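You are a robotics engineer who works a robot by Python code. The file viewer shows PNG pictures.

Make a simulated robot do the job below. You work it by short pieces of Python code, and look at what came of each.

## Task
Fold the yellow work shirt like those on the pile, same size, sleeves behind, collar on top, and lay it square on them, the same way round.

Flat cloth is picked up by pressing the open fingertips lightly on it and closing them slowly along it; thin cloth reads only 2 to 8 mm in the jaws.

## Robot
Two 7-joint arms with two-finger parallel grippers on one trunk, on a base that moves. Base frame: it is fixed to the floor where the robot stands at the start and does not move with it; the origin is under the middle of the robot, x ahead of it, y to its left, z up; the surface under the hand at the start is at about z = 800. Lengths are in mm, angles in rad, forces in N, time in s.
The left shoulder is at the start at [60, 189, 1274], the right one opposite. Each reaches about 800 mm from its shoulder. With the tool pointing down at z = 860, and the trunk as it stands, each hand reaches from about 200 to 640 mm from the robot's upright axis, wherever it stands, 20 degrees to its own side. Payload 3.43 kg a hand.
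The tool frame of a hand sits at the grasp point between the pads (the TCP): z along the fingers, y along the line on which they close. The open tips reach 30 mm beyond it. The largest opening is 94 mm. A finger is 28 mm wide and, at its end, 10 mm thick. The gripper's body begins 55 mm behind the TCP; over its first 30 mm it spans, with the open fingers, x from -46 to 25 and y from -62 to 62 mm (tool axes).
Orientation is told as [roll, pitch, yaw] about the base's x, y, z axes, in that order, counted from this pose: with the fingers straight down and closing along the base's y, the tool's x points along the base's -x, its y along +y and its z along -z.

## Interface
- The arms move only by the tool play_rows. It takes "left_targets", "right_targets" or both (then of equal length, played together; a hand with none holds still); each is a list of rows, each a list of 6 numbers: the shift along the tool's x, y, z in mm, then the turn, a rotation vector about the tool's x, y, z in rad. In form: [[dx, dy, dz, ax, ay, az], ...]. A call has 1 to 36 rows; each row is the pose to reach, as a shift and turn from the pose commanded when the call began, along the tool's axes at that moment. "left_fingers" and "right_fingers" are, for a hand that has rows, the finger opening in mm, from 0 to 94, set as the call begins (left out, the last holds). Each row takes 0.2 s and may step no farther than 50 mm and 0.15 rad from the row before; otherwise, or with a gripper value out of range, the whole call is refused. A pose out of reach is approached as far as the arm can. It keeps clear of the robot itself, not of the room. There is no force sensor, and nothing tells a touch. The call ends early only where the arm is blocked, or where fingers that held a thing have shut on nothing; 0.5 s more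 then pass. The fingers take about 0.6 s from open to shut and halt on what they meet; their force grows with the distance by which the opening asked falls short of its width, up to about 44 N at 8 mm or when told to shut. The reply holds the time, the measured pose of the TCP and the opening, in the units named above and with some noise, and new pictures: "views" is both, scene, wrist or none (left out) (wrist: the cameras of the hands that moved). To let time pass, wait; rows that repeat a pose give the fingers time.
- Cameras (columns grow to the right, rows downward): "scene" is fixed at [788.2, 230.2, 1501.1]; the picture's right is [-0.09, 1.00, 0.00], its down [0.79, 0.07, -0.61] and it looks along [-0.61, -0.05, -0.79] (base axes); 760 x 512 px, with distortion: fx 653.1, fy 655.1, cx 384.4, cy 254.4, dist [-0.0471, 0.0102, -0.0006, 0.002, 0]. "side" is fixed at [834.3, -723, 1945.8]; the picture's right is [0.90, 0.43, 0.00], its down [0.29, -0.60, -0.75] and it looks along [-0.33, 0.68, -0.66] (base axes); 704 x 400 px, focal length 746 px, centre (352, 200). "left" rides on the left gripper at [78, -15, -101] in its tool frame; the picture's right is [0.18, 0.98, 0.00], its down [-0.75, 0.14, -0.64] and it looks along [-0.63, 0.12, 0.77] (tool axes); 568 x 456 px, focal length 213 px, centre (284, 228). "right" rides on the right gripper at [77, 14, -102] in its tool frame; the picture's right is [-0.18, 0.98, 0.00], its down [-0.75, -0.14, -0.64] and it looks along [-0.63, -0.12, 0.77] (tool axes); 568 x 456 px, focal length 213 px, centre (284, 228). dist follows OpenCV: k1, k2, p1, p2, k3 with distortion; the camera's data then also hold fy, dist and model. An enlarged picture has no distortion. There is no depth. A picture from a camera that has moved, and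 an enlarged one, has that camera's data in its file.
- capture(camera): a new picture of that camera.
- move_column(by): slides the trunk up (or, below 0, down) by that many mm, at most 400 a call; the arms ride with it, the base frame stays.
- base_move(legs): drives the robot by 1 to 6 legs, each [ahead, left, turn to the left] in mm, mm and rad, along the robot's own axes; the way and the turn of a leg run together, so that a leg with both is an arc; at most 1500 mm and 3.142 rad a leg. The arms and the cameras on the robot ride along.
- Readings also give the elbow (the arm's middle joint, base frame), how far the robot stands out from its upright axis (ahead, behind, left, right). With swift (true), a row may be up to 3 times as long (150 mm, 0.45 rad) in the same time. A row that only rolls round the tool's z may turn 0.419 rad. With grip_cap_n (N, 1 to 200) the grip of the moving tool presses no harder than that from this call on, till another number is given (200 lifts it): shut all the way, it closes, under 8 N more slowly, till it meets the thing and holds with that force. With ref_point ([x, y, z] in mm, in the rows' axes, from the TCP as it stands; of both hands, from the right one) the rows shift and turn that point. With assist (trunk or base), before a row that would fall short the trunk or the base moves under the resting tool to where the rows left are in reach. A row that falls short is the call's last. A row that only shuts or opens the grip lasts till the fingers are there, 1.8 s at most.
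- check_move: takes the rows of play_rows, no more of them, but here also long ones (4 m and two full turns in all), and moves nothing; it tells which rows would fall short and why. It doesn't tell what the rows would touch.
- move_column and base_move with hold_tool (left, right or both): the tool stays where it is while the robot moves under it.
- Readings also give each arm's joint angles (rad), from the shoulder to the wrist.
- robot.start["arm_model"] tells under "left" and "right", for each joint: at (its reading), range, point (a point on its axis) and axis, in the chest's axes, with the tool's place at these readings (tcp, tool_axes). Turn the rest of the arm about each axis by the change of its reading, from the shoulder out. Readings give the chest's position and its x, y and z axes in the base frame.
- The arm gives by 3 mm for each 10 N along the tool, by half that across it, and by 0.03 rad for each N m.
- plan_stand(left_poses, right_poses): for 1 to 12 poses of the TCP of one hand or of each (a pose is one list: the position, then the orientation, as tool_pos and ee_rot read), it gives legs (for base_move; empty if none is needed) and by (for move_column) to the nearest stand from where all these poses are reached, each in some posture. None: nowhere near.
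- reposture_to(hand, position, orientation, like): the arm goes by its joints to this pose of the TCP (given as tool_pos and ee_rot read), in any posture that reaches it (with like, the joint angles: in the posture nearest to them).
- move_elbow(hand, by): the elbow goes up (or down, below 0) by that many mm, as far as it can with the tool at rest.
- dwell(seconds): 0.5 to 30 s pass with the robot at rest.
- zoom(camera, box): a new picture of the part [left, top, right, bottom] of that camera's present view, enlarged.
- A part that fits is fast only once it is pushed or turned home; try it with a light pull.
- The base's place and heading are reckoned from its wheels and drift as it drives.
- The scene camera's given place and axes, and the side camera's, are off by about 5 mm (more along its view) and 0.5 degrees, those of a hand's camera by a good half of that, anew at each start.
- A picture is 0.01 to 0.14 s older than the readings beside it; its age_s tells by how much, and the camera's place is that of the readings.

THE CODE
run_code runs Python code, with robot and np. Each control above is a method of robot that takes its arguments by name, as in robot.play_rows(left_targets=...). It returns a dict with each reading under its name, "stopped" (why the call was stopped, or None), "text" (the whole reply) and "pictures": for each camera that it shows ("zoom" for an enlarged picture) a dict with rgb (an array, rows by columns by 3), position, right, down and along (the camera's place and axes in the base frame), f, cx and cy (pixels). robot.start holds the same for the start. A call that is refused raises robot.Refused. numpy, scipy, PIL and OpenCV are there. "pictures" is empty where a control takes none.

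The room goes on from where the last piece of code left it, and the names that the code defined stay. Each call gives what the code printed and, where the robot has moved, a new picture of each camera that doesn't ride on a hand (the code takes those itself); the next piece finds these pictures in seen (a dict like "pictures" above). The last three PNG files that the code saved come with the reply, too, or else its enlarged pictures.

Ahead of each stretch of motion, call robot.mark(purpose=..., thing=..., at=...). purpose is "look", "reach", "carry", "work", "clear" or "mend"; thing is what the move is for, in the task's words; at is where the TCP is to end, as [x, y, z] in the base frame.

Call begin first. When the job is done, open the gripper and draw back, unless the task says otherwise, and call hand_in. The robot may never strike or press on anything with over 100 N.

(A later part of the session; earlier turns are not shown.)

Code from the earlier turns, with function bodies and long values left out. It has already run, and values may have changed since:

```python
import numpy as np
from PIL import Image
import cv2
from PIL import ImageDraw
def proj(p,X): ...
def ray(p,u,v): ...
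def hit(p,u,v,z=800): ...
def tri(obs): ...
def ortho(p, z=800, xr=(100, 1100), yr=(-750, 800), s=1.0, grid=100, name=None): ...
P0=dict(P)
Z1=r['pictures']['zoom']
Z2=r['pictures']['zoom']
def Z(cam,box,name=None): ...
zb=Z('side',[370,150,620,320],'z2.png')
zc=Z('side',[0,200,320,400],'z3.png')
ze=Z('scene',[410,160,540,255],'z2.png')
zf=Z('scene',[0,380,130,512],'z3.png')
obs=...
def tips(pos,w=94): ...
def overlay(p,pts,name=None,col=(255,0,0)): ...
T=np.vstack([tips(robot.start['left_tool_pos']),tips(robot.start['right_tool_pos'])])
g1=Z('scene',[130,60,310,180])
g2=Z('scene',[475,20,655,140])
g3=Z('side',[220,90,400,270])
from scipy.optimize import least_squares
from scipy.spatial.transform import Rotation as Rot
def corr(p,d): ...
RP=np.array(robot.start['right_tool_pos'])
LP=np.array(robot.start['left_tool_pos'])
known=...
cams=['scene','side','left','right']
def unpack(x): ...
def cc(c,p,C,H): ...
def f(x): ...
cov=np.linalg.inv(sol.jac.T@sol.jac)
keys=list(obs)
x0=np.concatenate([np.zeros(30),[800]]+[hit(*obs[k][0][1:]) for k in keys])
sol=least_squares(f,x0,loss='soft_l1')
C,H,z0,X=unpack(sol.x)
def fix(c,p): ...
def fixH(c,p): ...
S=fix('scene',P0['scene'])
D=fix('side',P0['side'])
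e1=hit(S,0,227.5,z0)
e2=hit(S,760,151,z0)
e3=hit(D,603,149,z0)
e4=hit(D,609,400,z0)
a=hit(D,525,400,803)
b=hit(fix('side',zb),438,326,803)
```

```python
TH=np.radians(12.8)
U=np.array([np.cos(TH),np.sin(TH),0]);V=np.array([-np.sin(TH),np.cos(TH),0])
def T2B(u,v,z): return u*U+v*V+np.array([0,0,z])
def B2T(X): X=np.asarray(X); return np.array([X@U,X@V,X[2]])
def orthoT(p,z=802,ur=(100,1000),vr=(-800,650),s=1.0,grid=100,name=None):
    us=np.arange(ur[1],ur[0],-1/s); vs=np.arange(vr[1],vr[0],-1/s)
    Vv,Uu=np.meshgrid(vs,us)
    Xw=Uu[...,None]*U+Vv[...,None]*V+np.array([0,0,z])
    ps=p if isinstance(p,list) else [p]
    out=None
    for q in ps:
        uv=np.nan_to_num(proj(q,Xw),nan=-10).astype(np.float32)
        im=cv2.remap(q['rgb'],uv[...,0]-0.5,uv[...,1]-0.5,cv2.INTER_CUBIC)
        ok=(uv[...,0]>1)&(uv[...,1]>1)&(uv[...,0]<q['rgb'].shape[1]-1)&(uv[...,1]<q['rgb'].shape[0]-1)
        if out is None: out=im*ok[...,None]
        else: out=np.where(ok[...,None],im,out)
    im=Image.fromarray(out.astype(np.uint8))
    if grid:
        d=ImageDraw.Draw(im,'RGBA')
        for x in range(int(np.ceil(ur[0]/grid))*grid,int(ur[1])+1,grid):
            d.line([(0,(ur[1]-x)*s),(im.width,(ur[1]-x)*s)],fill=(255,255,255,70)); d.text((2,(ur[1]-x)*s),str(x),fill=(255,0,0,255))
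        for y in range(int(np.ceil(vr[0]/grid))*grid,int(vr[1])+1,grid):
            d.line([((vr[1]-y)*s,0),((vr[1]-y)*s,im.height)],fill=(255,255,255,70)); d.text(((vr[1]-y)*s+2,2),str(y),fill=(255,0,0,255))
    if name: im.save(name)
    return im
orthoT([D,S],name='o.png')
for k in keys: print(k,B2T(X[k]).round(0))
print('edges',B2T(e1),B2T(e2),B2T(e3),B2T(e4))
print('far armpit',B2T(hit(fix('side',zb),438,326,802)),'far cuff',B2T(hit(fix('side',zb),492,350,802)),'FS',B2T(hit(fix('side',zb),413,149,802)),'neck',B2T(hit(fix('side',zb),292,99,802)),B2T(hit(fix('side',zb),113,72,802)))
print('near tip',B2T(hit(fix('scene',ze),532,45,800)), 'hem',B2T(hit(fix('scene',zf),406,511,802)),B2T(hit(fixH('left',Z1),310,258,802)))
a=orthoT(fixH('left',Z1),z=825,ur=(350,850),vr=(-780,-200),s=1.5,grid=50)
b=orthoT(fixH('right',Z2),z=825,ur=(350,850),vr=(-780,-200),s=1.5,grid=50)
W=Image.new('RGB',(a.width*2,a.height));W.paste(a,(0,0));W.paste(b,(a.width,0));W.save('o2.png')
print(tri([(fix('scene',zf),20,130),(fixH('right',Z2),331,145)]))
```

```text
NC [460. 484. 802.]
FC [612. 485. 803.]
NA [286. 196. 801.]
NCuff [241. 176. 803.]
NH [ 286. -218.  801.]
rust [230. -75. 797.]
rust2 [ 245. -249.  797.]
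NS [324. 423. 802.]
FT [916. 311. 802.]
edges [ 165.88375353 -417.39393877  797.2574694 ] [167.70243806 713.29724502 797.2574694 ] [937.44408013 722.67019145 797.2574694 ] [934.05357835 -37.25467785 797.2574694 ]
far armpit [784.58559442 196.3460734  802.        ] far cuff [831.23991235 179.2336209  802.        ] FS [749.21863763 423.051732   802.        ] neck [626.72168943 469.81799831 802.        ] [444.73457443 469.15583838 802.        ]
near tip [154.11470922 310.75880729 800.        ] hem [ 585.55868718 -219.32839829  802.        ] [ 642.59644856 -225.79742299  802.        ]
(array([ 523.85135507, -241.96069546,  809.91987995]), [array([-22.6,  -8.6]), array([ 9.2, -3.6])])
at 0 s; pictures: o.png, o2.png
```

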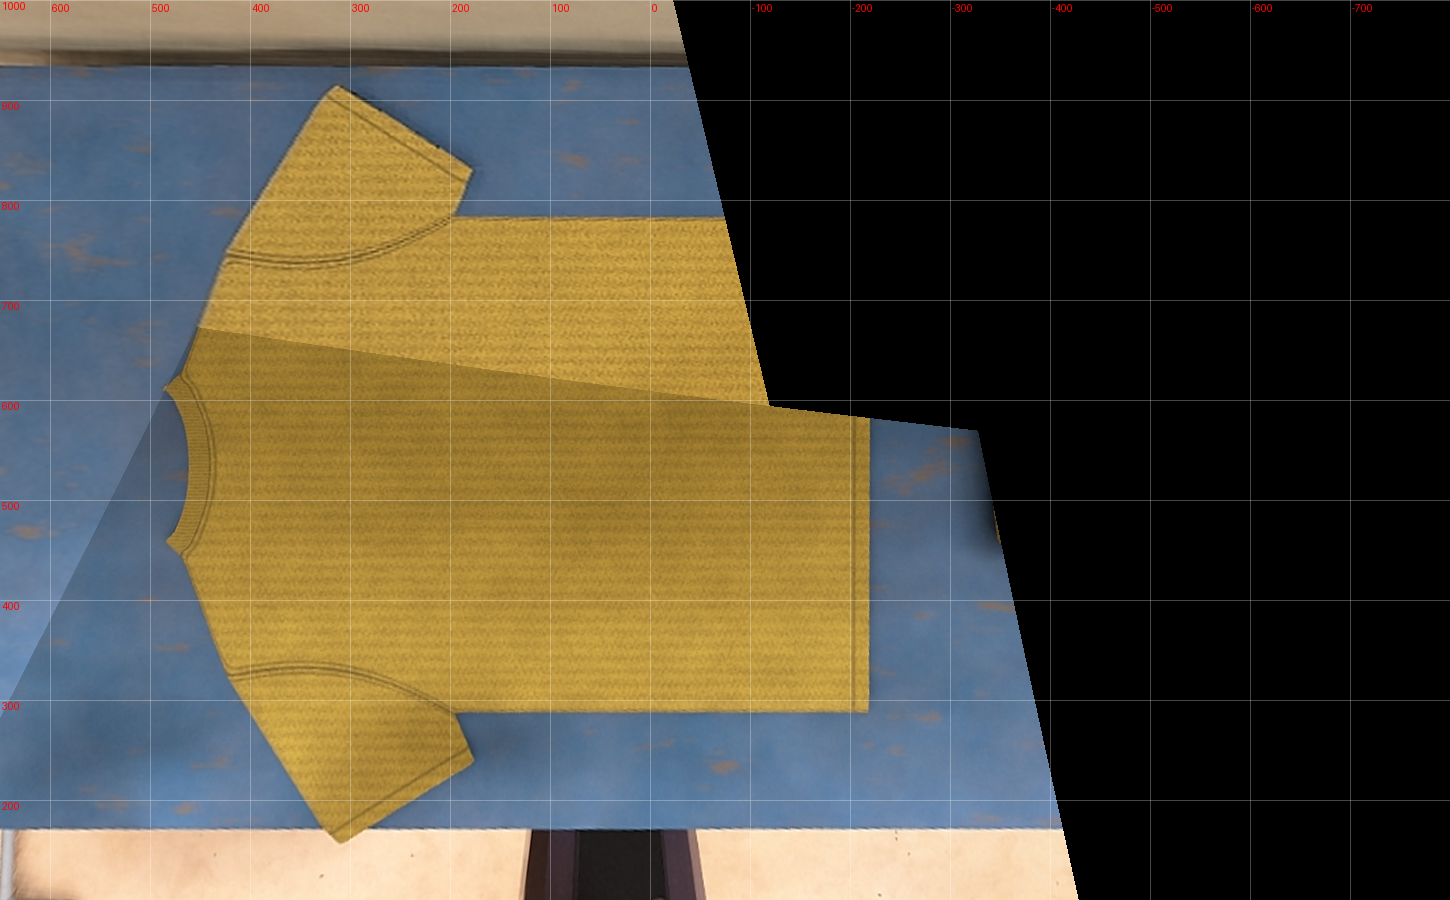

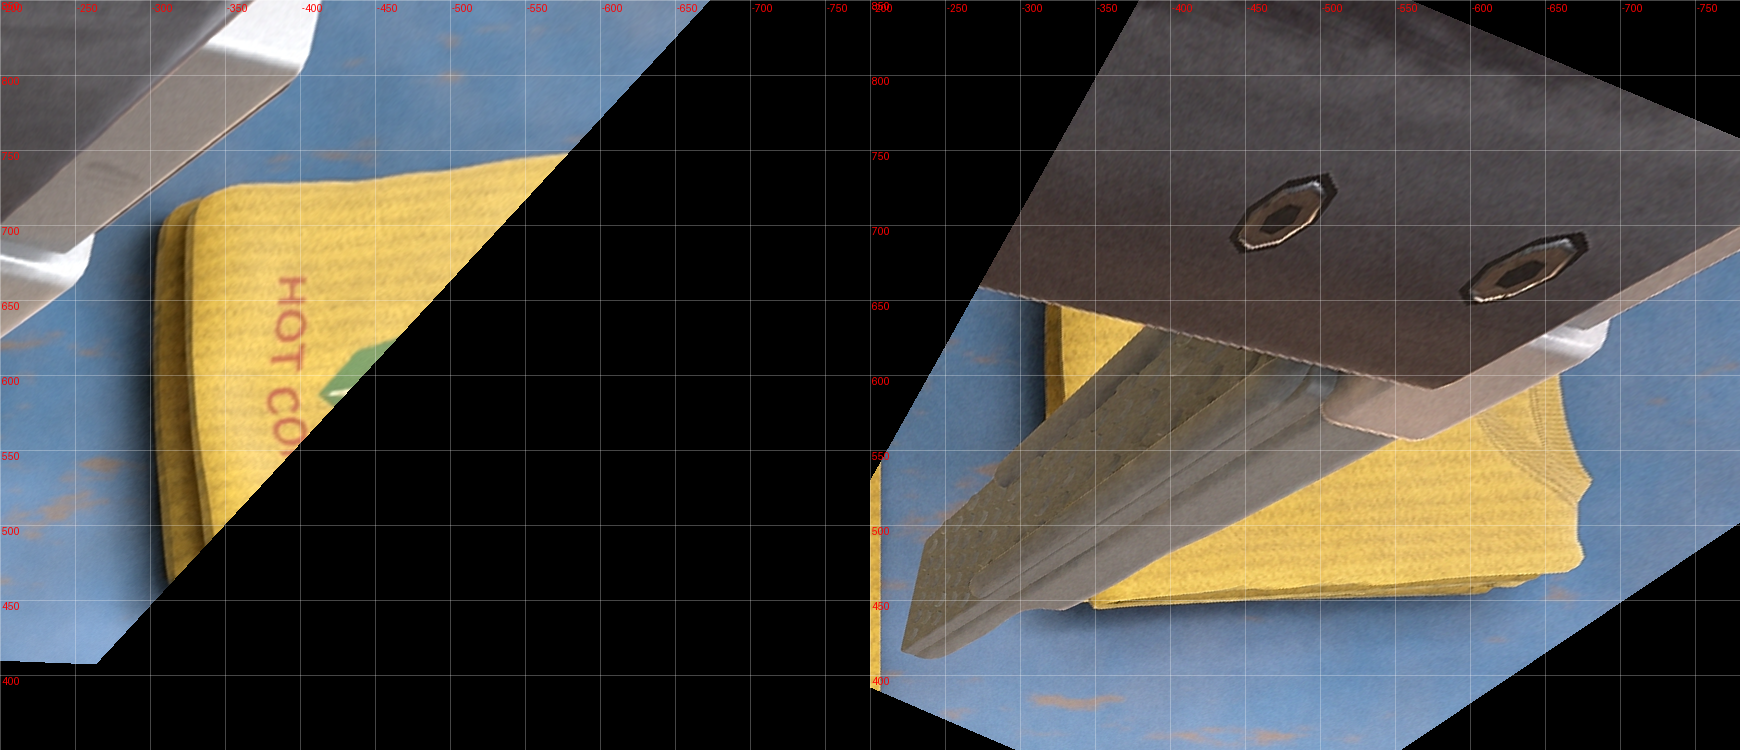

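```python
# column: vertical edges seen from two cameras -> intersect in plan
def plan_line(p,u,v):
    d=ray(p,u,v)[:2]; return p['position'][:2],d/np.linalg.norm(d)
def inter(a,b):
    t=np.linalg.solve(np.stack([a[1],-b[1]],1),b[0]-a[0]); return a[0]+t[0]*a[1]
zcf=fix('side',zc)
c1=Z('scene',[220,0,420,210],'z1.png')
c2=Z('side',[0,60,240,300],'z2.png')
print(inter(plan_line(S,283,195),plan_line(zcf,222,390)),inter(plan_line(S,362,185),plan_line(zcf,318,390)),inter(plan_line(S,376,185),plan_line(zcf,335,370)))
print('wheel',hit(zcf,345,330,200),hit(zcf,345,330,300),hit(zcf,345,330,100))
print(robot.plan_stand(left_poses=[list(T2B(880,295,827))+[0,0,TH]],right_poses=[list(T2B(770,-200,827))+[0,0,TH]]))
print(robot.plan_stand(left_poses=[list(T2B(860,295,827))+[0,-0.5,TH]],right_poses=[list(T2B(760,-200,827))+[0,-0.3,TH]]))
```

```text
[-96.94063511 -65.14914173] [-126.73586047   94.00972412] [-118.3763969   123.62638946]
wheel [-169.8761398   205.65270313  200.        ] [-112.42852158  152.46015357  300.        ] [-227.32375802  258.8452527   100.        ]
{'stopped': None, 'text': 'legs: None\nby: None', 'legs': None, 'by': None, 'pictures': {}}
{'stopped': None, 'text': 'legs: [[225.0, 75.0, 0.0], [0.0, 0.0, 0.262]]\nby: -200.0', 'legs': [[225.0, 75.0, 0.0], [0.0, 0.0, 0.262]], 'by': -200.0, 'pictures': {}}
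at 0 s; pictures: scene, side, z1.png, z2.png
```

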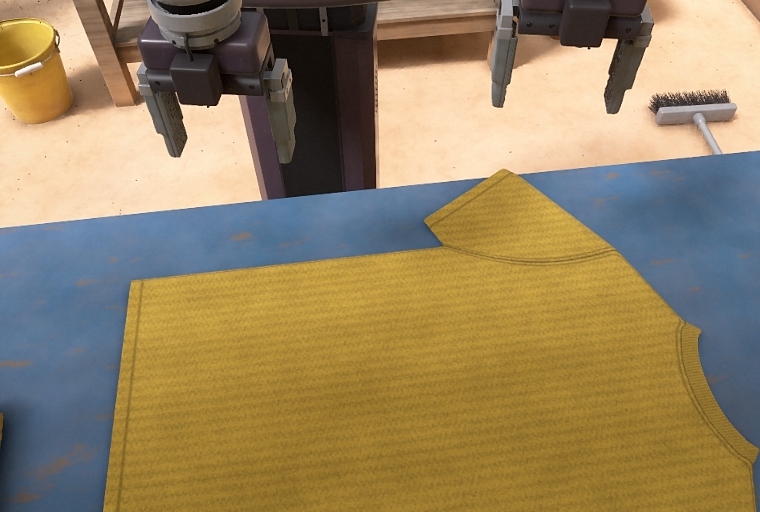

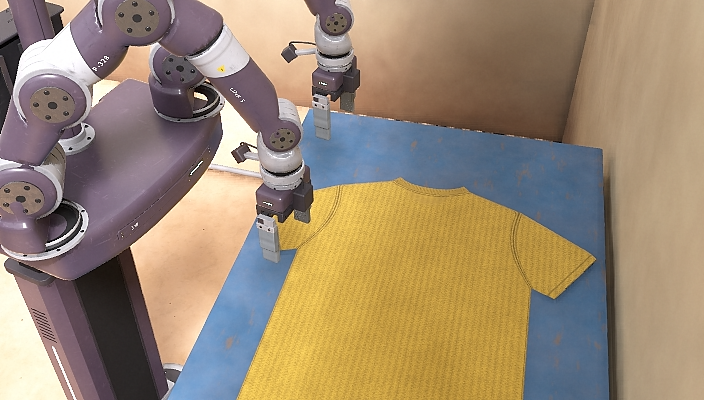

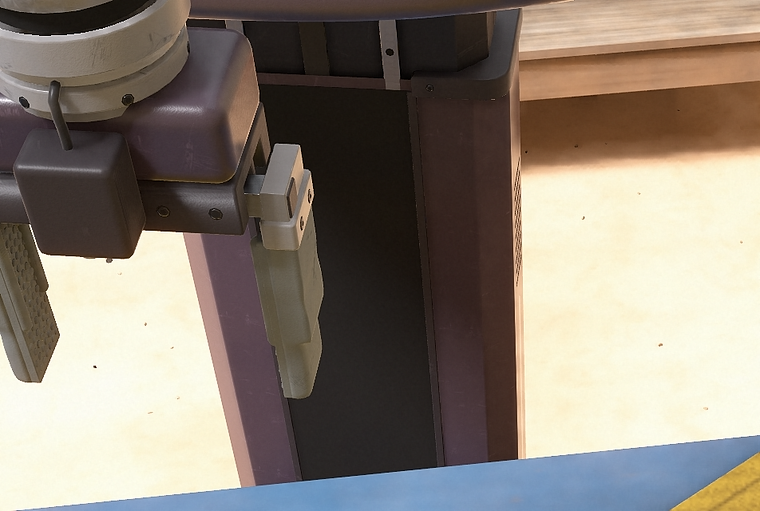

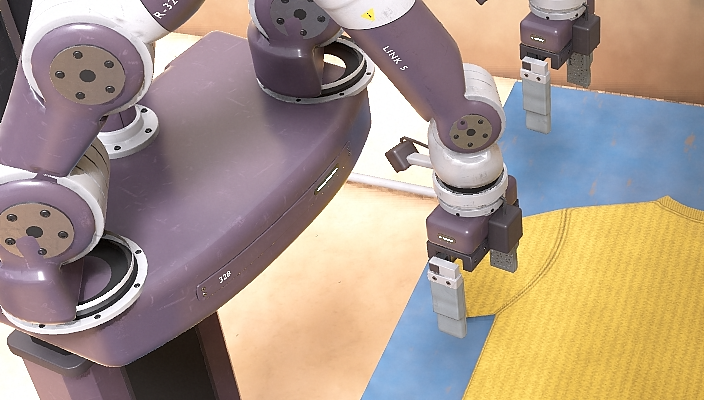

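```python
# column front by symmetry
cf=fix('scene',c1)
for (a,b) in [((303,480),(443,466)),((255,484),(487,461))]:
    la=plan_line(cf,*a);lb=plan_line(cf,*b)
    for x in (-140,-120,-100,-80,-60,-40):
        ya=la[0][1]+(x-la[0][0])*la[1][1]/la[1][0]; yb=lb[0][1]+(x-lb[0][0])*lb[1][1]/lb[1][0]
        print(x,round(ya),round(yb),end=' | ')
    print()
for (a,b) in [((214,370),(312,370))]:
    la=plan_line(zcf,*a);lb=plan_line(zcf,*b)
    for x in (-140,-120,-100,-80,-60,-40):
        ya=la[0][1]+(x-la[0][0])*la[1][1]/la[1][0]; yb=lb[0][1]+(x-lb[0][0])*lb[1][1]/lb[1][0]
        print(x,round(ya),round(yb),end=' | ')
print()
R0=np.diag([-1.,1,-1])
def rpy2R(r): return Rot.from_euler('xyz',r).as_matrix()@R0
def R2rpy(R): return Rot.from_matrix(R@R0).as_euler('xyz')
AM=robot.start['arm_model']
def fk(h,q,allp=False):
    m=AM[h];R=np.eye(3);t=np.zeros(3);pts=[]
    for i in range(7):
        a=np.array(m['axis'][i]);a=a/np.linalg.norm(a);p=np.array(m['point'][i])
        pts.append(R@p+t)
        Ri=Rot.from_rotvec(a*(q[i]-m['at'][i])).as_matrix(); t=t+R@(p-Ri@p);R=R@Ri
    P_=R@np.array(m['tcp'])+t; Rt=R@np.array(m['tool_axes']).T
    return (P_,Rt,pts) if allp else (P_,Rt)
def ik(h,pos,R,stand,q0=None):
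    # stand=(u,v,heading_rel_table,chest_z)
    Rc=Rot.from_euler('z',TH+stand[2]).as_matrix(); pc=T2B(stand[0],stand[1],stand[3])
    pl=Rc.T@(pos-pc);Rl=Rc.T@R
    rg=np.array(AM[h]['range']); q0=np.array(AM[h]['at'] if q0 is None else q0)
    def e(q):
        P_,Rt=fk(h,q); return np.concatenate([P_-pl,300*Rot.from_matrix(Rt@Rl.T).as_rotvec(),0.3*(q-q0)])
    s=least_squares(e,np.clip(q0,rg[:,0]+.04,rg[:,1]-.04),bounds=(rg[:,0]+.03,rg[:,1]-.03))
    return s.x,np.linalg.norm(s.fun[:6])
def RT(yaw,tu=0,tv=0):
    # yaw (deg) relative to table; tu: fingers point toward +u by tu deg; tv: toward +v
    return (Rot.from_rotvec(-V*np.radians(tu))*Rot.from_rotvec(U*np.radians(tv))*Rot.from_euler('z',TH+np.radians(yaw))).as_matrix()@R0
print(RT(0,20)[:,2]@U,RT(0,0,20)[:,2]@V)
for st in [(0,50,0,1273),(-30,50,0,1273),(20,50,0,1273),(20,50,0,1350)]:
    print(st)
    for h,u,v,z,R in [('left',205,305,827,RT(-90)),('left',397,305,1000,RT(-90)),('left',560,305,840,RT(-90)),('left',560,305,840,RT(-90,-15)),('left',620,305,850,RT(-90,0)),('right',315,-195,827,RT(-90)),('right',460,-195,840,RT(-90,-25)),('right',460,-195,840,RT(90,-25))]:
        q,er=ik(h,T2B(u,v,z),R,st); print('  ',h,u,v,z,q.round(2),round(er,1))
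r=robot.capture(camera='scene'); print([k for k in r])
```

```text
-140 -71 56 | -120 -64 60 | -100 -58 63 | -80 -51 67 | -60 -45 71 | -40 -38 75 | 
-140 -116 95 | -120 -108 98 | -100 -101 100 | -80 -93 103 | -60 -86 106 | -40 -78 109 | 
-140 -36 105 | -120 -50 88 | -100 -64 71 | -80 -78 54 | -60 -92 37 | -40 -106 20 | 
0.3420201433256688 0.3420201433256688
(0, 50, 0, 1273)
   left 205 305 827 [ 0.43  0.9   1.02  1.73 -0.   -0.5  -2.  ] 0.0
   left 397 305 1000 [ 0.2   0.56  0.5   1.82  0.    0.27 -1.77] 0.0
   left 560 305 840 [ 0.13  1.53  0.08  0.89  0.    0.64 -1.71] 0.0
   left 560 305 840 [ 0.12  1.74 -0.21  0.88 -0.04  0.93 -1.67] 29.0
   left 620 305 850 [ 0.12  1.85 -0.21  0.55  0.    0.93 -1.69] 13.1
   right 315 -195 827 [ 0.21  1.1   0.53  1.78  0.   -0.26  1.35] 0.0
   right 460 -195 840 [ 0.11  1.66 -0.21  1.19 -0.06  0.93  1.5 ] 7.1
   right 460 -195 840 [ 0.11  1.66 -0.21  1.19 -0.06  0.93 -1.64] 7.1
(-30, 50, 0, 1273)
   left 205 305 827 [ 0.37  0.92  0.94  1.71 -0.   -0.43 -1.93] 0.0
   left 397 305 1000 [ 0.18  0.63  0.44  1.72  0.    0.35 -1.75] 0.0
   left 560 305 840 [ 0.13  1.72 -0.06  0.64  0.    0.83 -1.7 ] 0.0
   left 560 305 840 [ 0.12  1.76 -0.21  0.81 -0.03  0.93 -1.67] 48.5
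   left 620 305 850 [ 0.11  1.87 -0.21  0.49  0.    0.93 -1.68] 35.4
   right 315 -195 827 [ 0.19  1.13  0.46  1.72  0.01 -0.16  1.37] 0.0
   right 460 -195 840 [ 0.11  1.67 -0.21  1.13 -0.06  0.93  1.51] 25.1
   right 460 -195 840 [ 0.11  1.67 -0.21  1.13 -0.06  0.93 -1.64] 25.1
(20, 50, 0, 1273)
   left 205 305 827 [ 0.49  0.89  1.08  1.73 -0.   -0.56 -2.06] 0.0
   left 397 305 1000 [ 0.21  0.51  0.54  1.87  0.    0.22 -1.78] 0.0
   left 560 305 840 [ 0.14  1.44  0.15  1.01  0.    0.55 -1.71] 0.0
   left 560 305 840 [ 0.13  1.73 -0.21  0.92 -0.04  0.93 -1.67] 16.2
   left 620 305 850 [ 0.12  1.77 -0.1   0.56  0.    0.91 -1.7 ] 0.0
   right 315 -195 827 [ 0.23  1.08  0.57  1.81  0.   -0.32  1.34] 0.0
   right 460 -195 840 [ 0.12  1.51  0.04  1.12 -0.06  0.9   1.5 ] 0.0
   right 460 -195 840 [ 0.12  1.52  0.03  1.13 -0.06  0.9  -1.64] 0.0
(20, 50, 0, 1350)
   left 205 305 827 [ 0.49  1.26  0.93  1.52 -0.   -0.57 -2.06] 0.0
   left 397 305 1000 [ 0.21  0.73  0.6   1.72  0.01  0.08 -1.79] 0.0
   left 560 305 840 [ 0.14  1.79  0.01  0.72  0.    0.62 -1.71] 0.0
   left 560 305 840 [ 0.13  1.97 -0.21  0.65 -0.04  0.93 -1.67] 30.6
   left 620 305 850 [ 0.12  2.07 -0.21  0.34  0.    0.9  -1.7 ] 22.8
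   right 315 -195 827 [ 0.23  1.38  0.51  1.58  0.   -0.33  1.34] 0.0
   right 460 -195 840 [ 0.12  1.9  -0.21  0.95 -0.06  0.93  1.5 ] 4.8
   right 460 -195 840 [ 0.12  1.9  -0.21  0.95 -0.06  0.93 -1.64] 4.8
['stopped', 'text', 'taken', 'pictures']
at 0 s; pictures: none, as the robot has not moved
```

```python
def camfor(h,pos,R):
    p=P0[h]; Rs=rpy2R(robot.start[h+'_ee_rot']); ps=np.array(robot.start[h+'_tool_pos'])
    q=dict(p); M=R@Rs.T
    q['position']=pos+M@(p['position']-ps)
    for k in('right','down','along'): q[k]=M@p[k]
    return q
pile=np.array([T2B(450,-335,830),T2B(725,-320,830),T2B(750,-665,830),T2B(472,-680,830)])
for (u,v,z,yaw) in [(330,-195,1090,0),(330,-195,1090,-20),(330,-195,1090,-45),(330,-195,1090,-90),(330,-195,1090,20),(350,-260,1150,0),(330,-195,1000,0),(400,-260,1150,0),(400,-260,1150,20),(400,-260,1150,45)]:
    print(u,v,z,yaw,proj(camfor('right',T2B(u,v,z),RT(yaw)),pile).round(0).tolist())
def relrows(p0,Rr,poses):
    return [list(map(float,np.concatenate([Rr.T@(p-p0),Rot.from_matrix(Rr.T@R).as_rotvec()]))) for p,R in poses]
# equivalent poses for a stand (us,vs) tested from where the robot is now
def equiv(u,v,z,R,st):
    Rz=Rot.from_euler('z',-TH).as_matrix(); return (Rz@T2B(u-st[0],v-st[1],z)+[1.3,1.9,0],Rz@R)
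for st in [(30,40),(50,30),(70,20)]:
    L=[equiv(*a,st) for a in [(210,305,900,RT(-90)),(210,305,825,RT(-90)),(280,305,930,RT(-90)),(400,305,990,RT(-90)),(555,305,840,RT(-90,-10)),(630,305,850,RT(-90))]]
    Rr=[equiv(*a,st) for a in [(320,-195,900,RT(-90)),(320,-195,825,RT(-90)),(350,-195,860,RT(-90)),(400,-195,890,RT(-90)),(450,-195,840,RT(-90,-10)),(520,-195,850,RT(-90))]]
    r=robot.check_move(left_targets=relrows(LP,rpy2R(robot.start['left_ee_rot']),L),right_targets=relrows(RP,rpy2R(robot.start['right_ee_rot']),Rr))
    print(st,r['text'])
```

```text
330 -195 1090 0 [[225.0, 197.0], [266.0, 280.0], [157.0, 297.0], [81.0, 230.0]]
330 -195 1090 -20 [[255.0, 210.0], [317.0, 278.0], [227.0, 314.0], [153.0, 270.0]]
330 -195 1090 -45 [[293.0, 213.0], [384.0, 259.0], [307.0, 318.0], [231.0, 294.0]]
330 -195 1090 -90 [[359.0, 184.0], [526.0, 149.0], [468.0, 273.0], [362.0, 288.0]]
330 -195 1090 20 [[197.0, 174.0], [213.0, 270.0], [75.0, 262.0], [-8.0, 156.0]]
350 -260 1150 0 [[257.0, 169.0], [287.0, 256.0], [181.0, 275.0], [117.0, 203.0]]
330 -195 1000 0 [[213.0, 226.0], [263.0, 310.0], [142.0, 327.0], [47.0, 261.0]]
400 -260 1150 0 [[250.0, 145.0], [284.0, 244.0], [173.0, 265.0], [102.0, 184.0]]
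400 -260 1150 20 [[239.0, 131.0], [242.0, 238.0], [108.0, 230.0], [41.0, 110.0]]
400 -260 1150 45 [[232.0, 108.0], [189.0, 216.0], [8.0, 143.0], [-35.0, -56.0]]
(30, 40) every row is in reach
(50, 30) every row is in reach
(70, 20) every row is in reach
at 0 s; pictures: scene, side
```

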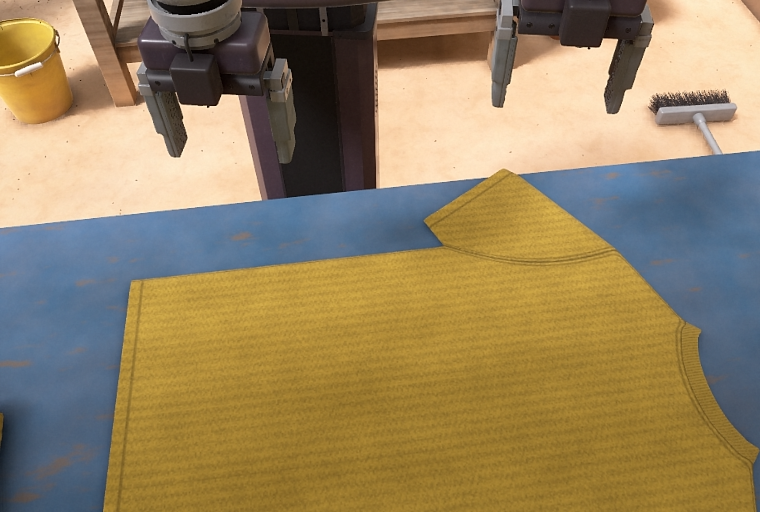

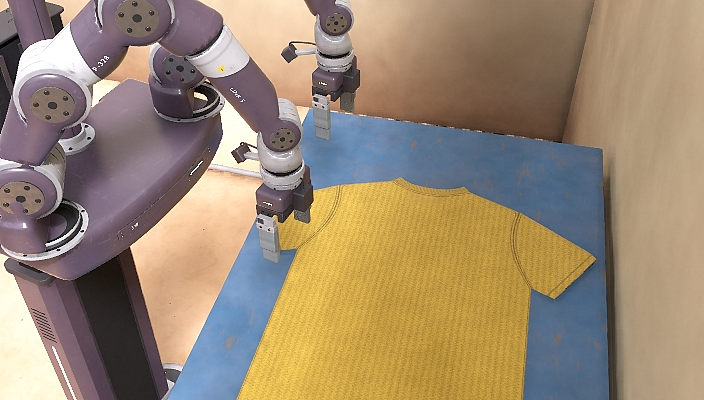

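```python
from scipy.spatial.transform import Slerp
from scipy.interpolate import CubicSpline, PchipInterpolator
CMD={}
LAST={}
def sync(r,hands=('left','right')):
    for h in hands: CMD[h]=(np.array(r[h+'_tool_pos'],float),rpy2R(r[h+'_ee_rot']))
def show(r):
    LAST['r']=r
    s=f"t={r['time']} stopped={r['stopped']}"
    for h in('left','right'):
        p=np.array(r[h+'_tool_pos']); R=rpy2R(r[h+'_ee_rot'])
        s+=f"\n {h}: T={B2T(p).round(1)} err={(B2T(p)-B2T(CMD[h][0])).round(1)} rerr={Rot.from_matrix(R@CMD[h][1].T).as_rotvec().round(3)} w={r[h+'_grip_width']} q={r[h+'_joint angles']}"
    print(s)
def path(h,wps,n,ease=True):
    # smooth path from commanded pose through waypoints (pos,R); n rows; knots evenly in time unless (pos,R,t)
    ps=[CMD[h][0]]+[w[0] for w in wps]; Rs=[CMD[h][1]]+[w[1] for w in wps]
    if len(wps[0])>2: ts=np.array([0]+[w[2] for w in wps],float)
    else:
        d=[np.linalg.norm(ps[i+1]-ps[i])+200*Rot.from_matrix(Rs[i+1]@Rs[i].T).magnitude()+1e-3 for i in range(len(wps))]
        ts=np.concatenate([[0],np.cumsum(d)])
    ts=ts/ts[-1]
    s=np.arange(1,n+1)/n
    if ease: s=0.5*s+0.5*(3*s**2-2*s**3)
    s=np.clip(s,0,1)
    Tp=np.array([B2T(p) for p in ps])
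    pp=PchipInterpolator(ts,Tp)(s) if len(ps)>2 else Tp[0]+s[:,None]*(Tp[1]-Tp[0])
    RR=Slerp(ts,Rot.from_matrix(np.array(Rs)))(s).as_matrix()
    return [(T2B(*p),R) for p,R in zip(pp,RR)]
def play(L=None,R=None,lf=None,rf=None,check=False,quiet=False,**kw):
    a={}
    if L is not None: a['left_targets']=relrows(*CMD['left'],L)
    if R is not None: a['right_targets']=relrows(*CMD['right'],R)
    if check:
        r=robot.check_move(**a); print(r['text']); return r
    if lf is not None: a['left_fingers']=lf
    if rf is not None: a['right_fingers']=rf
    r=robot.play_rows(**a,**kw)
    if L is not None: CMD['left']=L[-1][:2]
    if R is not None: CMD['right']=R[-1][:2]
    if r['stopped']: print('STOPPED',r['text'])
    if not quiet: show(r)
    LAST['r']=r
    return r
def W(u,v,z,R,t=None): return (T2B(u,v,z),R) if t is None else (T2B(u,v,z),R,t)
robot.mark(purpose='reach',thing='yellow work shirt, near sleeve and hem corner',at=[float(x) for x in T2B(212,305,826)])
r=robot.base_move(legs=[[44.9,33.6,0.2204]])
sync(r); show(r); print(r['robot x, y, heading'],r['chest position'],r['stands out'])
```

```text
t=1.8 stopped=None
 left: T=[ 339.9  368.2 1125.8] err=[0. 0. 0.] rerr=[0. 0. 0.] w=93.9 q=[0.581, 0.075, 0.415, 2.171, 0.002, 0.476, -0.581]
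 right: T=[ 392.8   66.8 1094.9] err=[0. 0. 0.] rerr=[0. 0. 0.] w=93.9 q=[-0.675, 0.501, 0.15, 1.97, -0.002, 0.525, 0.677]
[41.5, 37.3, 0.216] [41.3, 40.7, 1273.2] [400.0, 240.0, 400.0, 280.0]
at 2 s; pictures: scene, side
```

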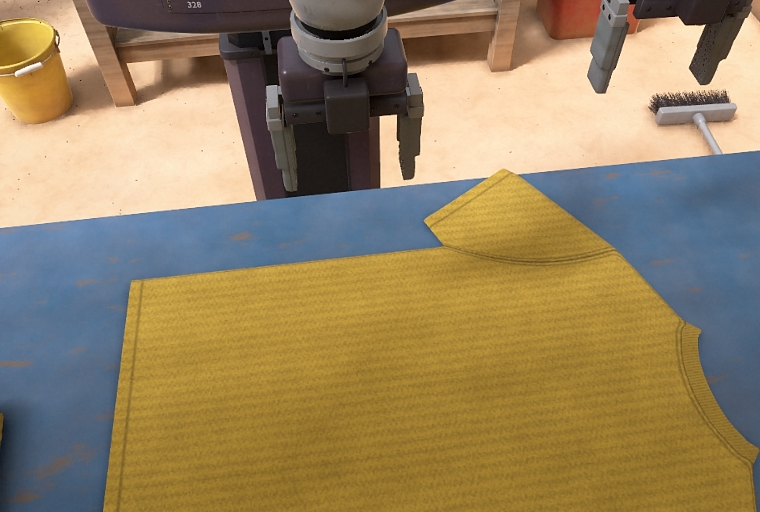

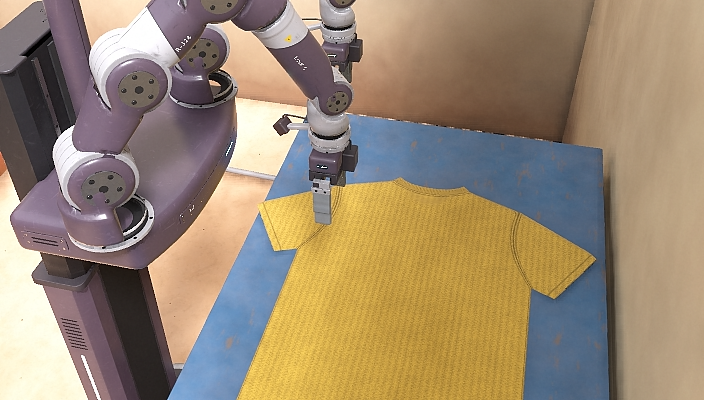

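```python
n=12
L=path('left',[W(255,325,980,RT(-90))],n)
R=path('right',[W(345,-190,1070,RT(-80,0,-18))],n)
play(L,R,check=True)
r=play(L,R,lf=50,rf=50,views='wrist')
A1={h:r['pictures'][h] for h in('left','right')}
for h in A1: Image.fromarray(A1[h]['rgb']).resize((1136,912),Image.LANCZOS).save(f'{h}.png')
```

```text
every row is in reach
Traceback (most recent call last):
  File "code15", line 6, in <module>
    r=play(L,R,lf=50,rf=50,views='wrist')
  File "code14", line 38, in play
    r=robot.play_rows(**a,**kw)
Refused: row 5 steps farther than a row can; nothing moved
at 2 s; pictures: scene, side
```

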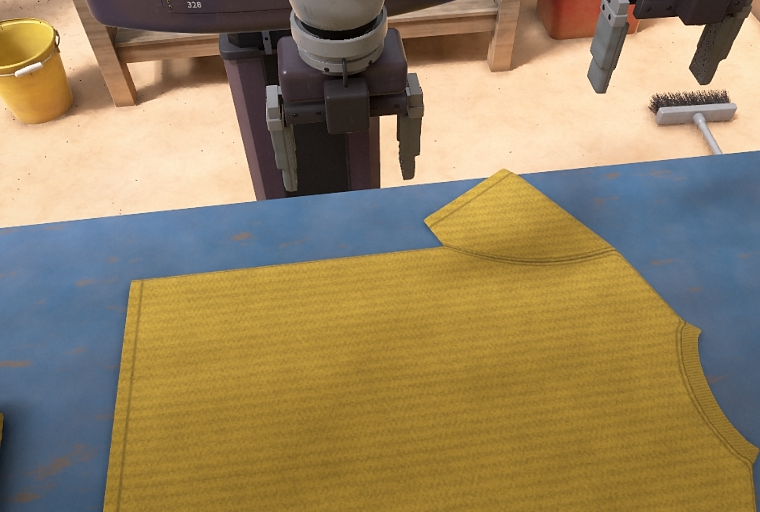

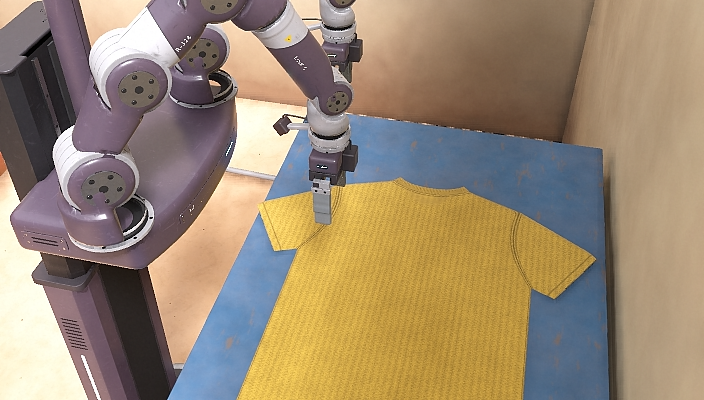

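```python
def steps(h,P_):
    pr=CMD[h]; m=[0,0]
    for p,R in P_:
        m=[max(m[0],np.linalg.norm(p-pr[0])),max(m[1],Rot.from_matrix(R@pr[1].T).magnitude())]; pr=(p,R)
    return m
def both(lw,rw,vmax=45,wmax=0.14,nmin=2,ease=True):
    for n in range(nmin,37):
        L=path('left',lw,n,ease) if lw else None; R=path('right',rw,n,ease) if rw else None
        ok=True
        for h,P_ in(('left',L),('right',R)):
            if P_:
                a,b=steps(h,P_); ok&=(a<=vmax and b<=wmax)
        if ok: return L,R
    raise Exception('too long')
L,R=both([W(255,325,980,RT(-90))],[W(345,-190,1070,RT(-80,0,-18))])
r=play(L,R,lf=50,rf=50,views='wrist')
A1={h:r['pictures'][h] for h in('left','right')}
for h in A1: Image.fromarray(A1[h]['rgb']).resize((1136,912),Image.LANCZOS).save(f'{h}.png')
```

```text
t=5.7 stopped=None
 left: T=[254.2 324.3 980.6] err=[-0.8 -0.7  0.6] rerr=[-0.001  0.004  0.003] w=50.2 q=[0.635, 0.365, 0.757, 2.276, 0.009, -0.255, -2.208]
 right: T=[ 344.  -190.6 1070.7] err=[-1.  -0.6  0.7] rerr=[ 0.    -0.     0.003] w=50.2 q=[-0.141, 0.105, 0.625, 2.204, -0.916, 0.396, 2.412]
at 6 s; pictures: scene, side, left.png, right.png
```

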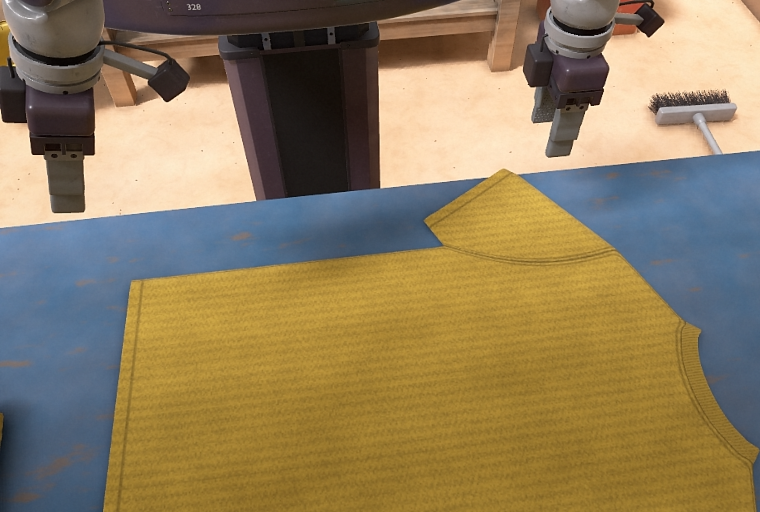

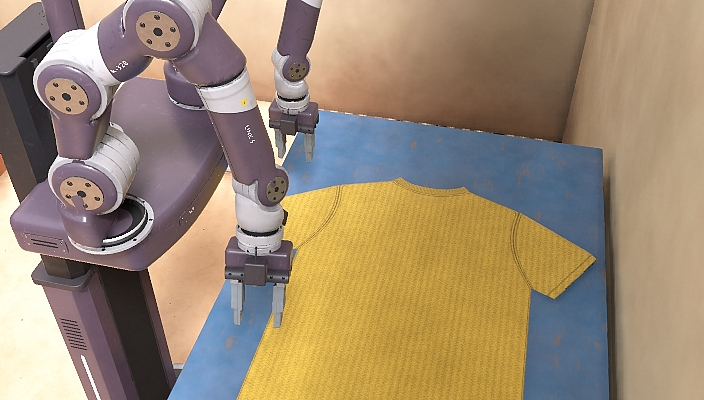

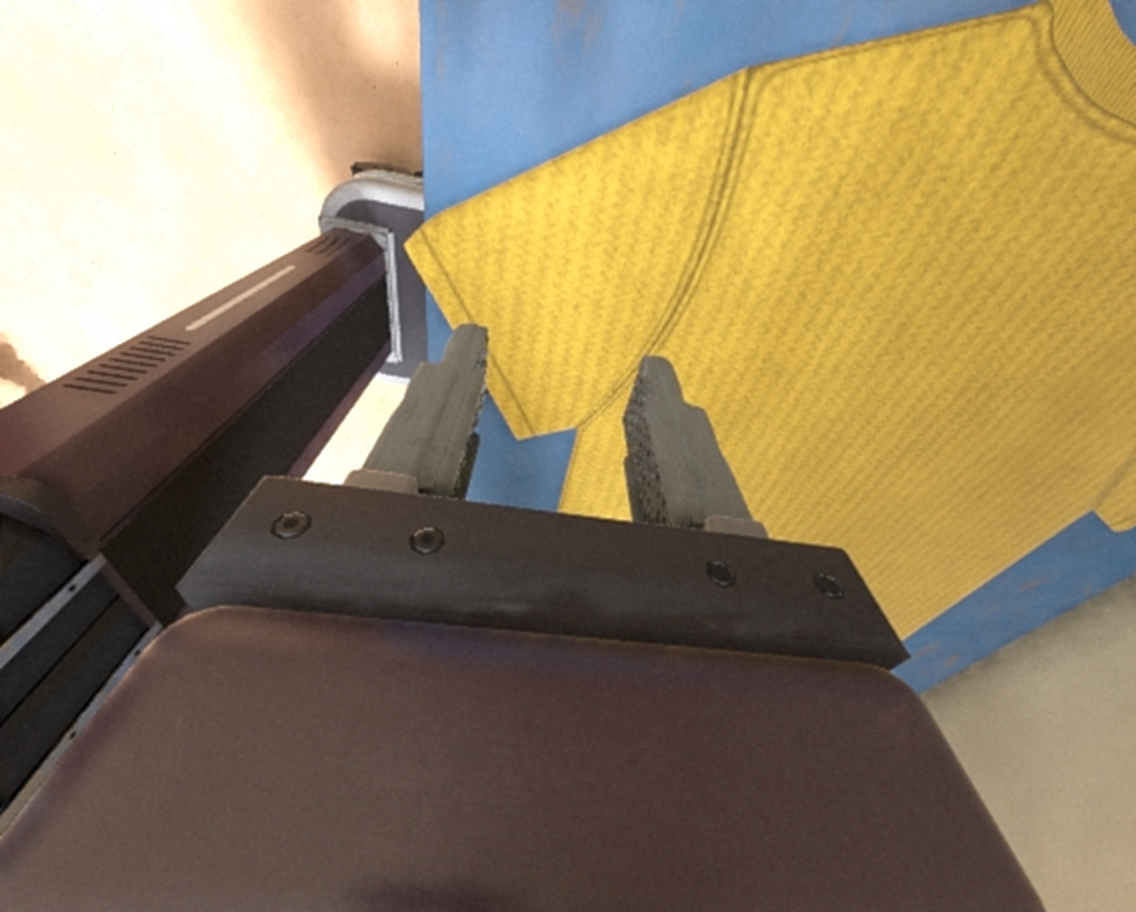

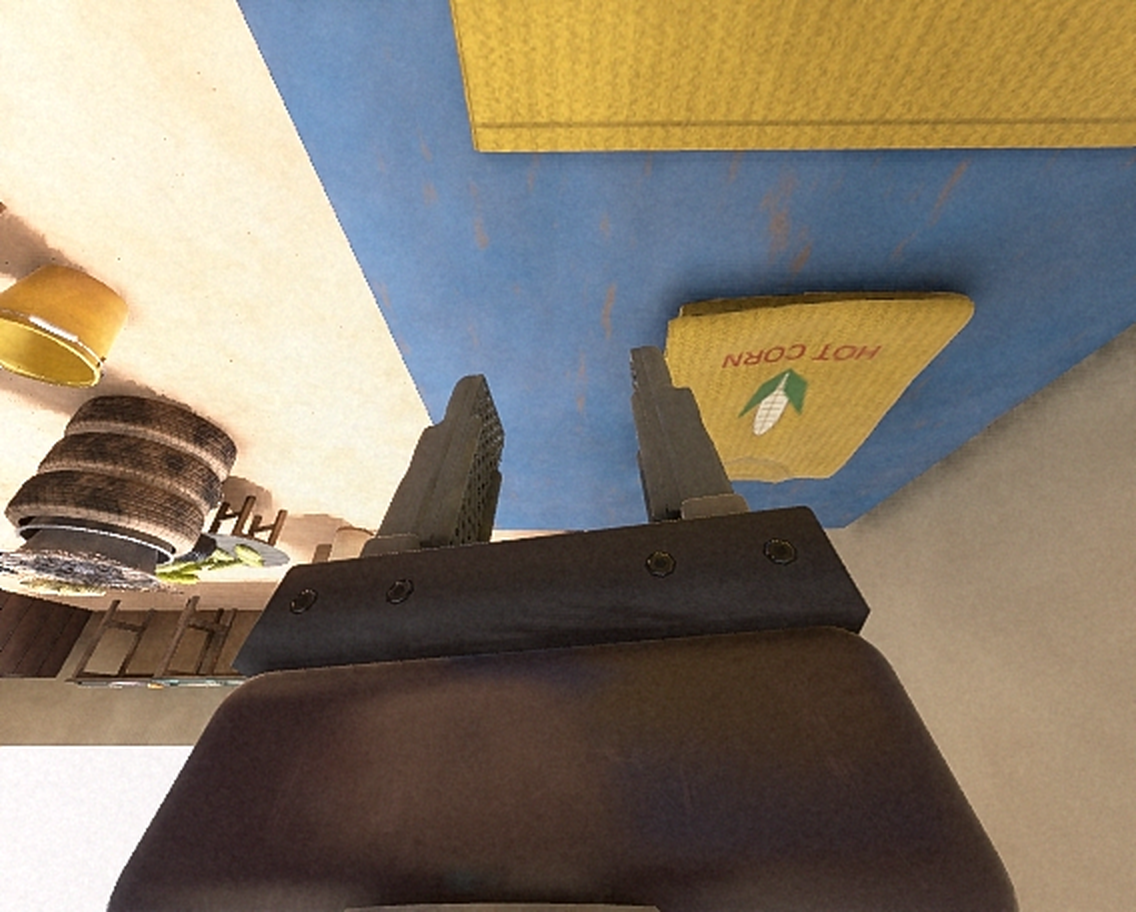

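```python
PZ=Z('right',[320,120,500,265],'z1.png')
PZh=Z('right',[210,30,330,130])
LZ=Z('left',[190,20,440,230])
# triangulate print letters between start-left zoom and this zoom
a=orthoT(fix('right',PZ),z=830,ur=(400,800),vr=(-750,-250),s=2,grid=50,name='o.png')
Z1b=Z1
Image.fromarray(Z1['rgb']).resize((1136,912),Image.LANCZOS).save('z2.png')
print('hem corner',B2T(hit(fix('right',A1['right']),477/2,152/2,801)), 'shoulder',B2T(hit(fix('left',A1['left']),747/2,68/2,802)),'armpit',B2T(hit(fix('left',A1['left']),577/2,429/2,802)),'tip',B2T(hit(fix('left',A1['left']),404/2,243/2,800)))
```

```text
hem corner [ 281.53294735 -221.33291042  801.        ] shoulder [324.51855848 425.21388254 802.        ] armpit [286.71356387 198.40400604 802.        ] tip [156.36099114 313.72139623 800.        ]
at 6 s; pictures: z1.png, o.png, z2.png
```

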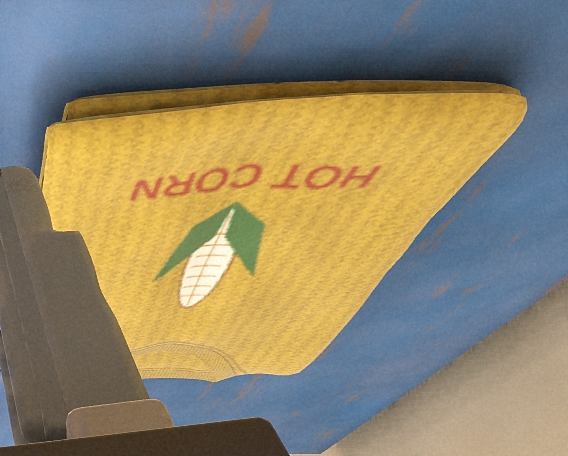

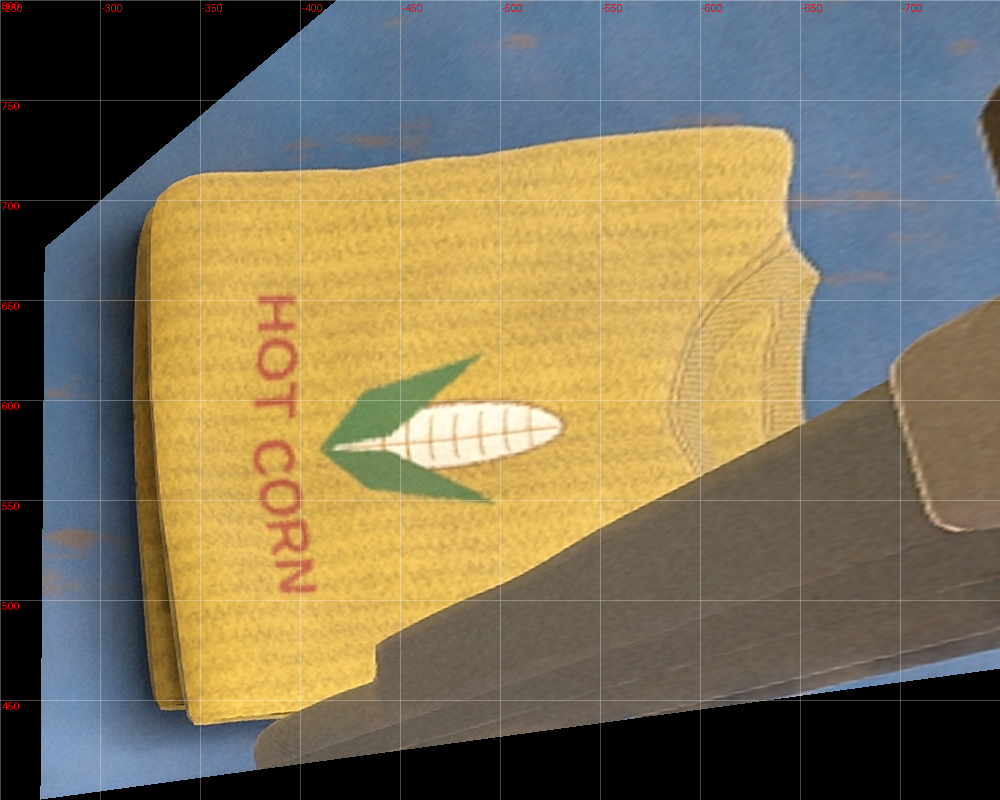

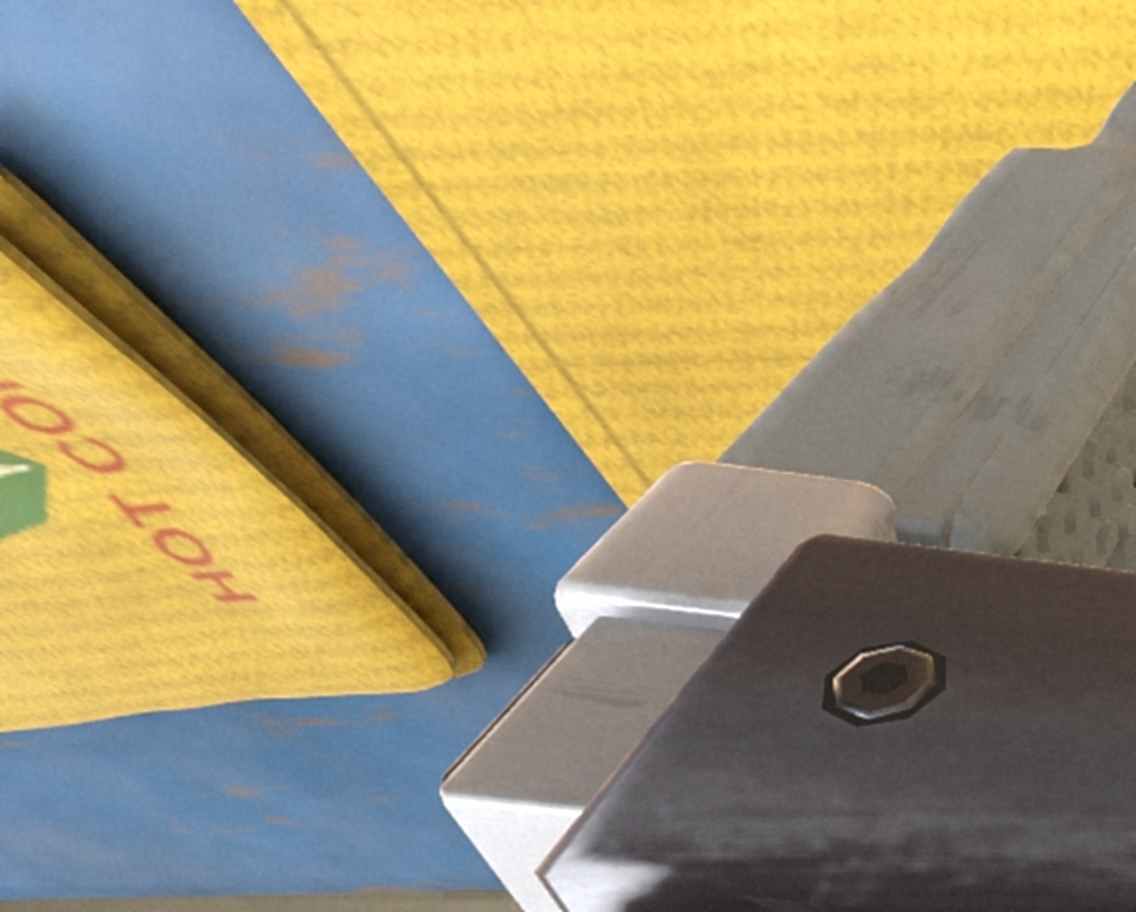

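```python
pz=fix('right',PZ); pz['position']=pz['position']+np.array([3.5,3,0.5])
z1=fixH('left',Z1); z2=fixH('right',Z2)
for a,b in [((379,166),(128,300)),((298,164),(80,247)),((236,203),(23,232))]:
    X_,res=tri([(pz,*a),(z1,*b)]); print(B2T(X_).round(1),res)
for z in (815,825,830,835,840,850):
    a=hit(pz,215,382,z);b=hit(z2,103,321,z)
    c=hit(pz,302,372,z);d=hit(z2,52,278,z)
    e=hit(pz,47,127,z); g=hit(pz,510,135,z)
    print(z,'collar',np.linalg.norm(a-b).round(1),B2T(a).round(0),B2T(b).round(0),'shoulders',B2T(c).round(0),B2T(d).round(0),np.linalg.norm(c-d).round(1),'fold end',B2T(e).round(0),B2T(g).round(0),np.linalg.norm(e-g).round(1))
X_,res=tri([(pz,47,127),(z2,331,145)]); print(B2T(X_).round(1),res)
X_,res=tri([(pz,67,102),(fix('scene',zf),20,130)]); print(B2T(X_).round(1),res)
```

```text
[ 660.2 -380.9  827.2] [array([2.9, 1.5]), array([ 0.3, -2.1])]
[ 604.  -376.8  827.1] [array([-2.3, -1.1]), array([0.2, 1.9])]
[ 590.9 -423.3  817.1] [array([1.8, 0.7]), array([-0.1, -1.5])]
815 collar 146.4 [ 682. -686.  815.] [ 536. -699.  815.] shoulders [ 761. -666.  815.] [ 476. -685.  815.] 285.7 fold end [ 446. -358.  815.] [ 735. -366.  815.] 289.0
825 collar 143.2 [ 672. -667.  825.] [ 530. -680.  825.] shoulders [ 748. -648.  825.] [ 471. -667.  825.] 278.4 fold end [ 443. -349.  825.] [ 724. -357.  825.] 280.2
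830 collar 141.6 [ 667. -658.  830.] [ 526. -671.  830.] shoulders [ 742. -639.  830.] [ 468. -658.  830.] 274.8 fold end [ 442. -345.  830.] [ 718. -353.  830.] 275.8
835 collar 139.9 [ 662. -649.  835.] [ 523. -662.  835.] shoulders [ 736. -630.  835.] [ 465. -649.  835.] 271.2 fold end [ 441. -341.  835.] [ 712. -349.  835.] 271.4
840 collar 138.3 [ 657. -639.  840.] [ 519. -653.  840.] shoulders [ 730. -621.  840.] [ 463. -640.  840.] 267.5 fold end [ 439. -337.  840.] [ 706. -344.  840.] 267.0
850 collar 135.0 [ 647. -621.  850.] [ 513. -635.  850.] shoulders [ 717. -603.  850.] [ 457. -623.  850.] 260.3 fold end [ 436. -328.  850.] [ 694. -336.  850.] 258.2
[ 433.6 -317.   860. ] [array([ 1.7, -3.9]), array([-3.5,  1.1])]
[ 458.  -348.   804.2] [array([0. , 0.1]), array([0. , 0.2])]
at 6 s; pictures: none, as the robot has not moved
```

```python
L,R=both([W(215,308,900,RT(-90)),W(207,306,838,RT(-90))],[W(322,-198,910,RT(-90)),W(318,-199,838,RT(-90))],vmax=35)
r=play(L,R,views='wrist')
A2={h:r['pictures'][h] for h in('left','right')}
def pair(a,b,name):
    im=Image.new('RGB',(a.shape[1]+b.shape[1],max(a.shape[0],b.shape[0]))); im.paste(Image.fromarray(a),(0,0)); im.paste(Image.fromarray(b),(a.shape[1],0)); im.save(name)
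zl=Z('left',[170,90,400,275]);zr=Z('right',[170,90,400,275])
pair(zl['rgb'],zr['rgb'],'w.png')
a=Z('scene',[440,110,570,240]);b=Z('scene',[90,220,220,350]); pair(a['rgb'],b['rgb'],'s.png')
pair(A2['left']['rgb'],A2['right']['rgb'],'w0.png')
```

```text
t=8.4 stopped=None
 left: T=[206.1 304.7 838.6] err=[-0.9 -1.3  0.6] rerr=[0.001 0.004 0.003] w=50.2 q=[0.733, 0.869, 1.059, 1.827, 0.005, -0.613, -2.3]
 right: T=[ 317.6 -199.4  838.6] err=[-0.4 -0.4  0.6] rerr=[ 0.007  0.009 -0.002] w=50.2 q=[0.188, 0.372, 1.676, 1.103, -1.169, -0.009, 2.546]
at 8 s; pictures: scene, side, w.png, s.png, w0.png
```

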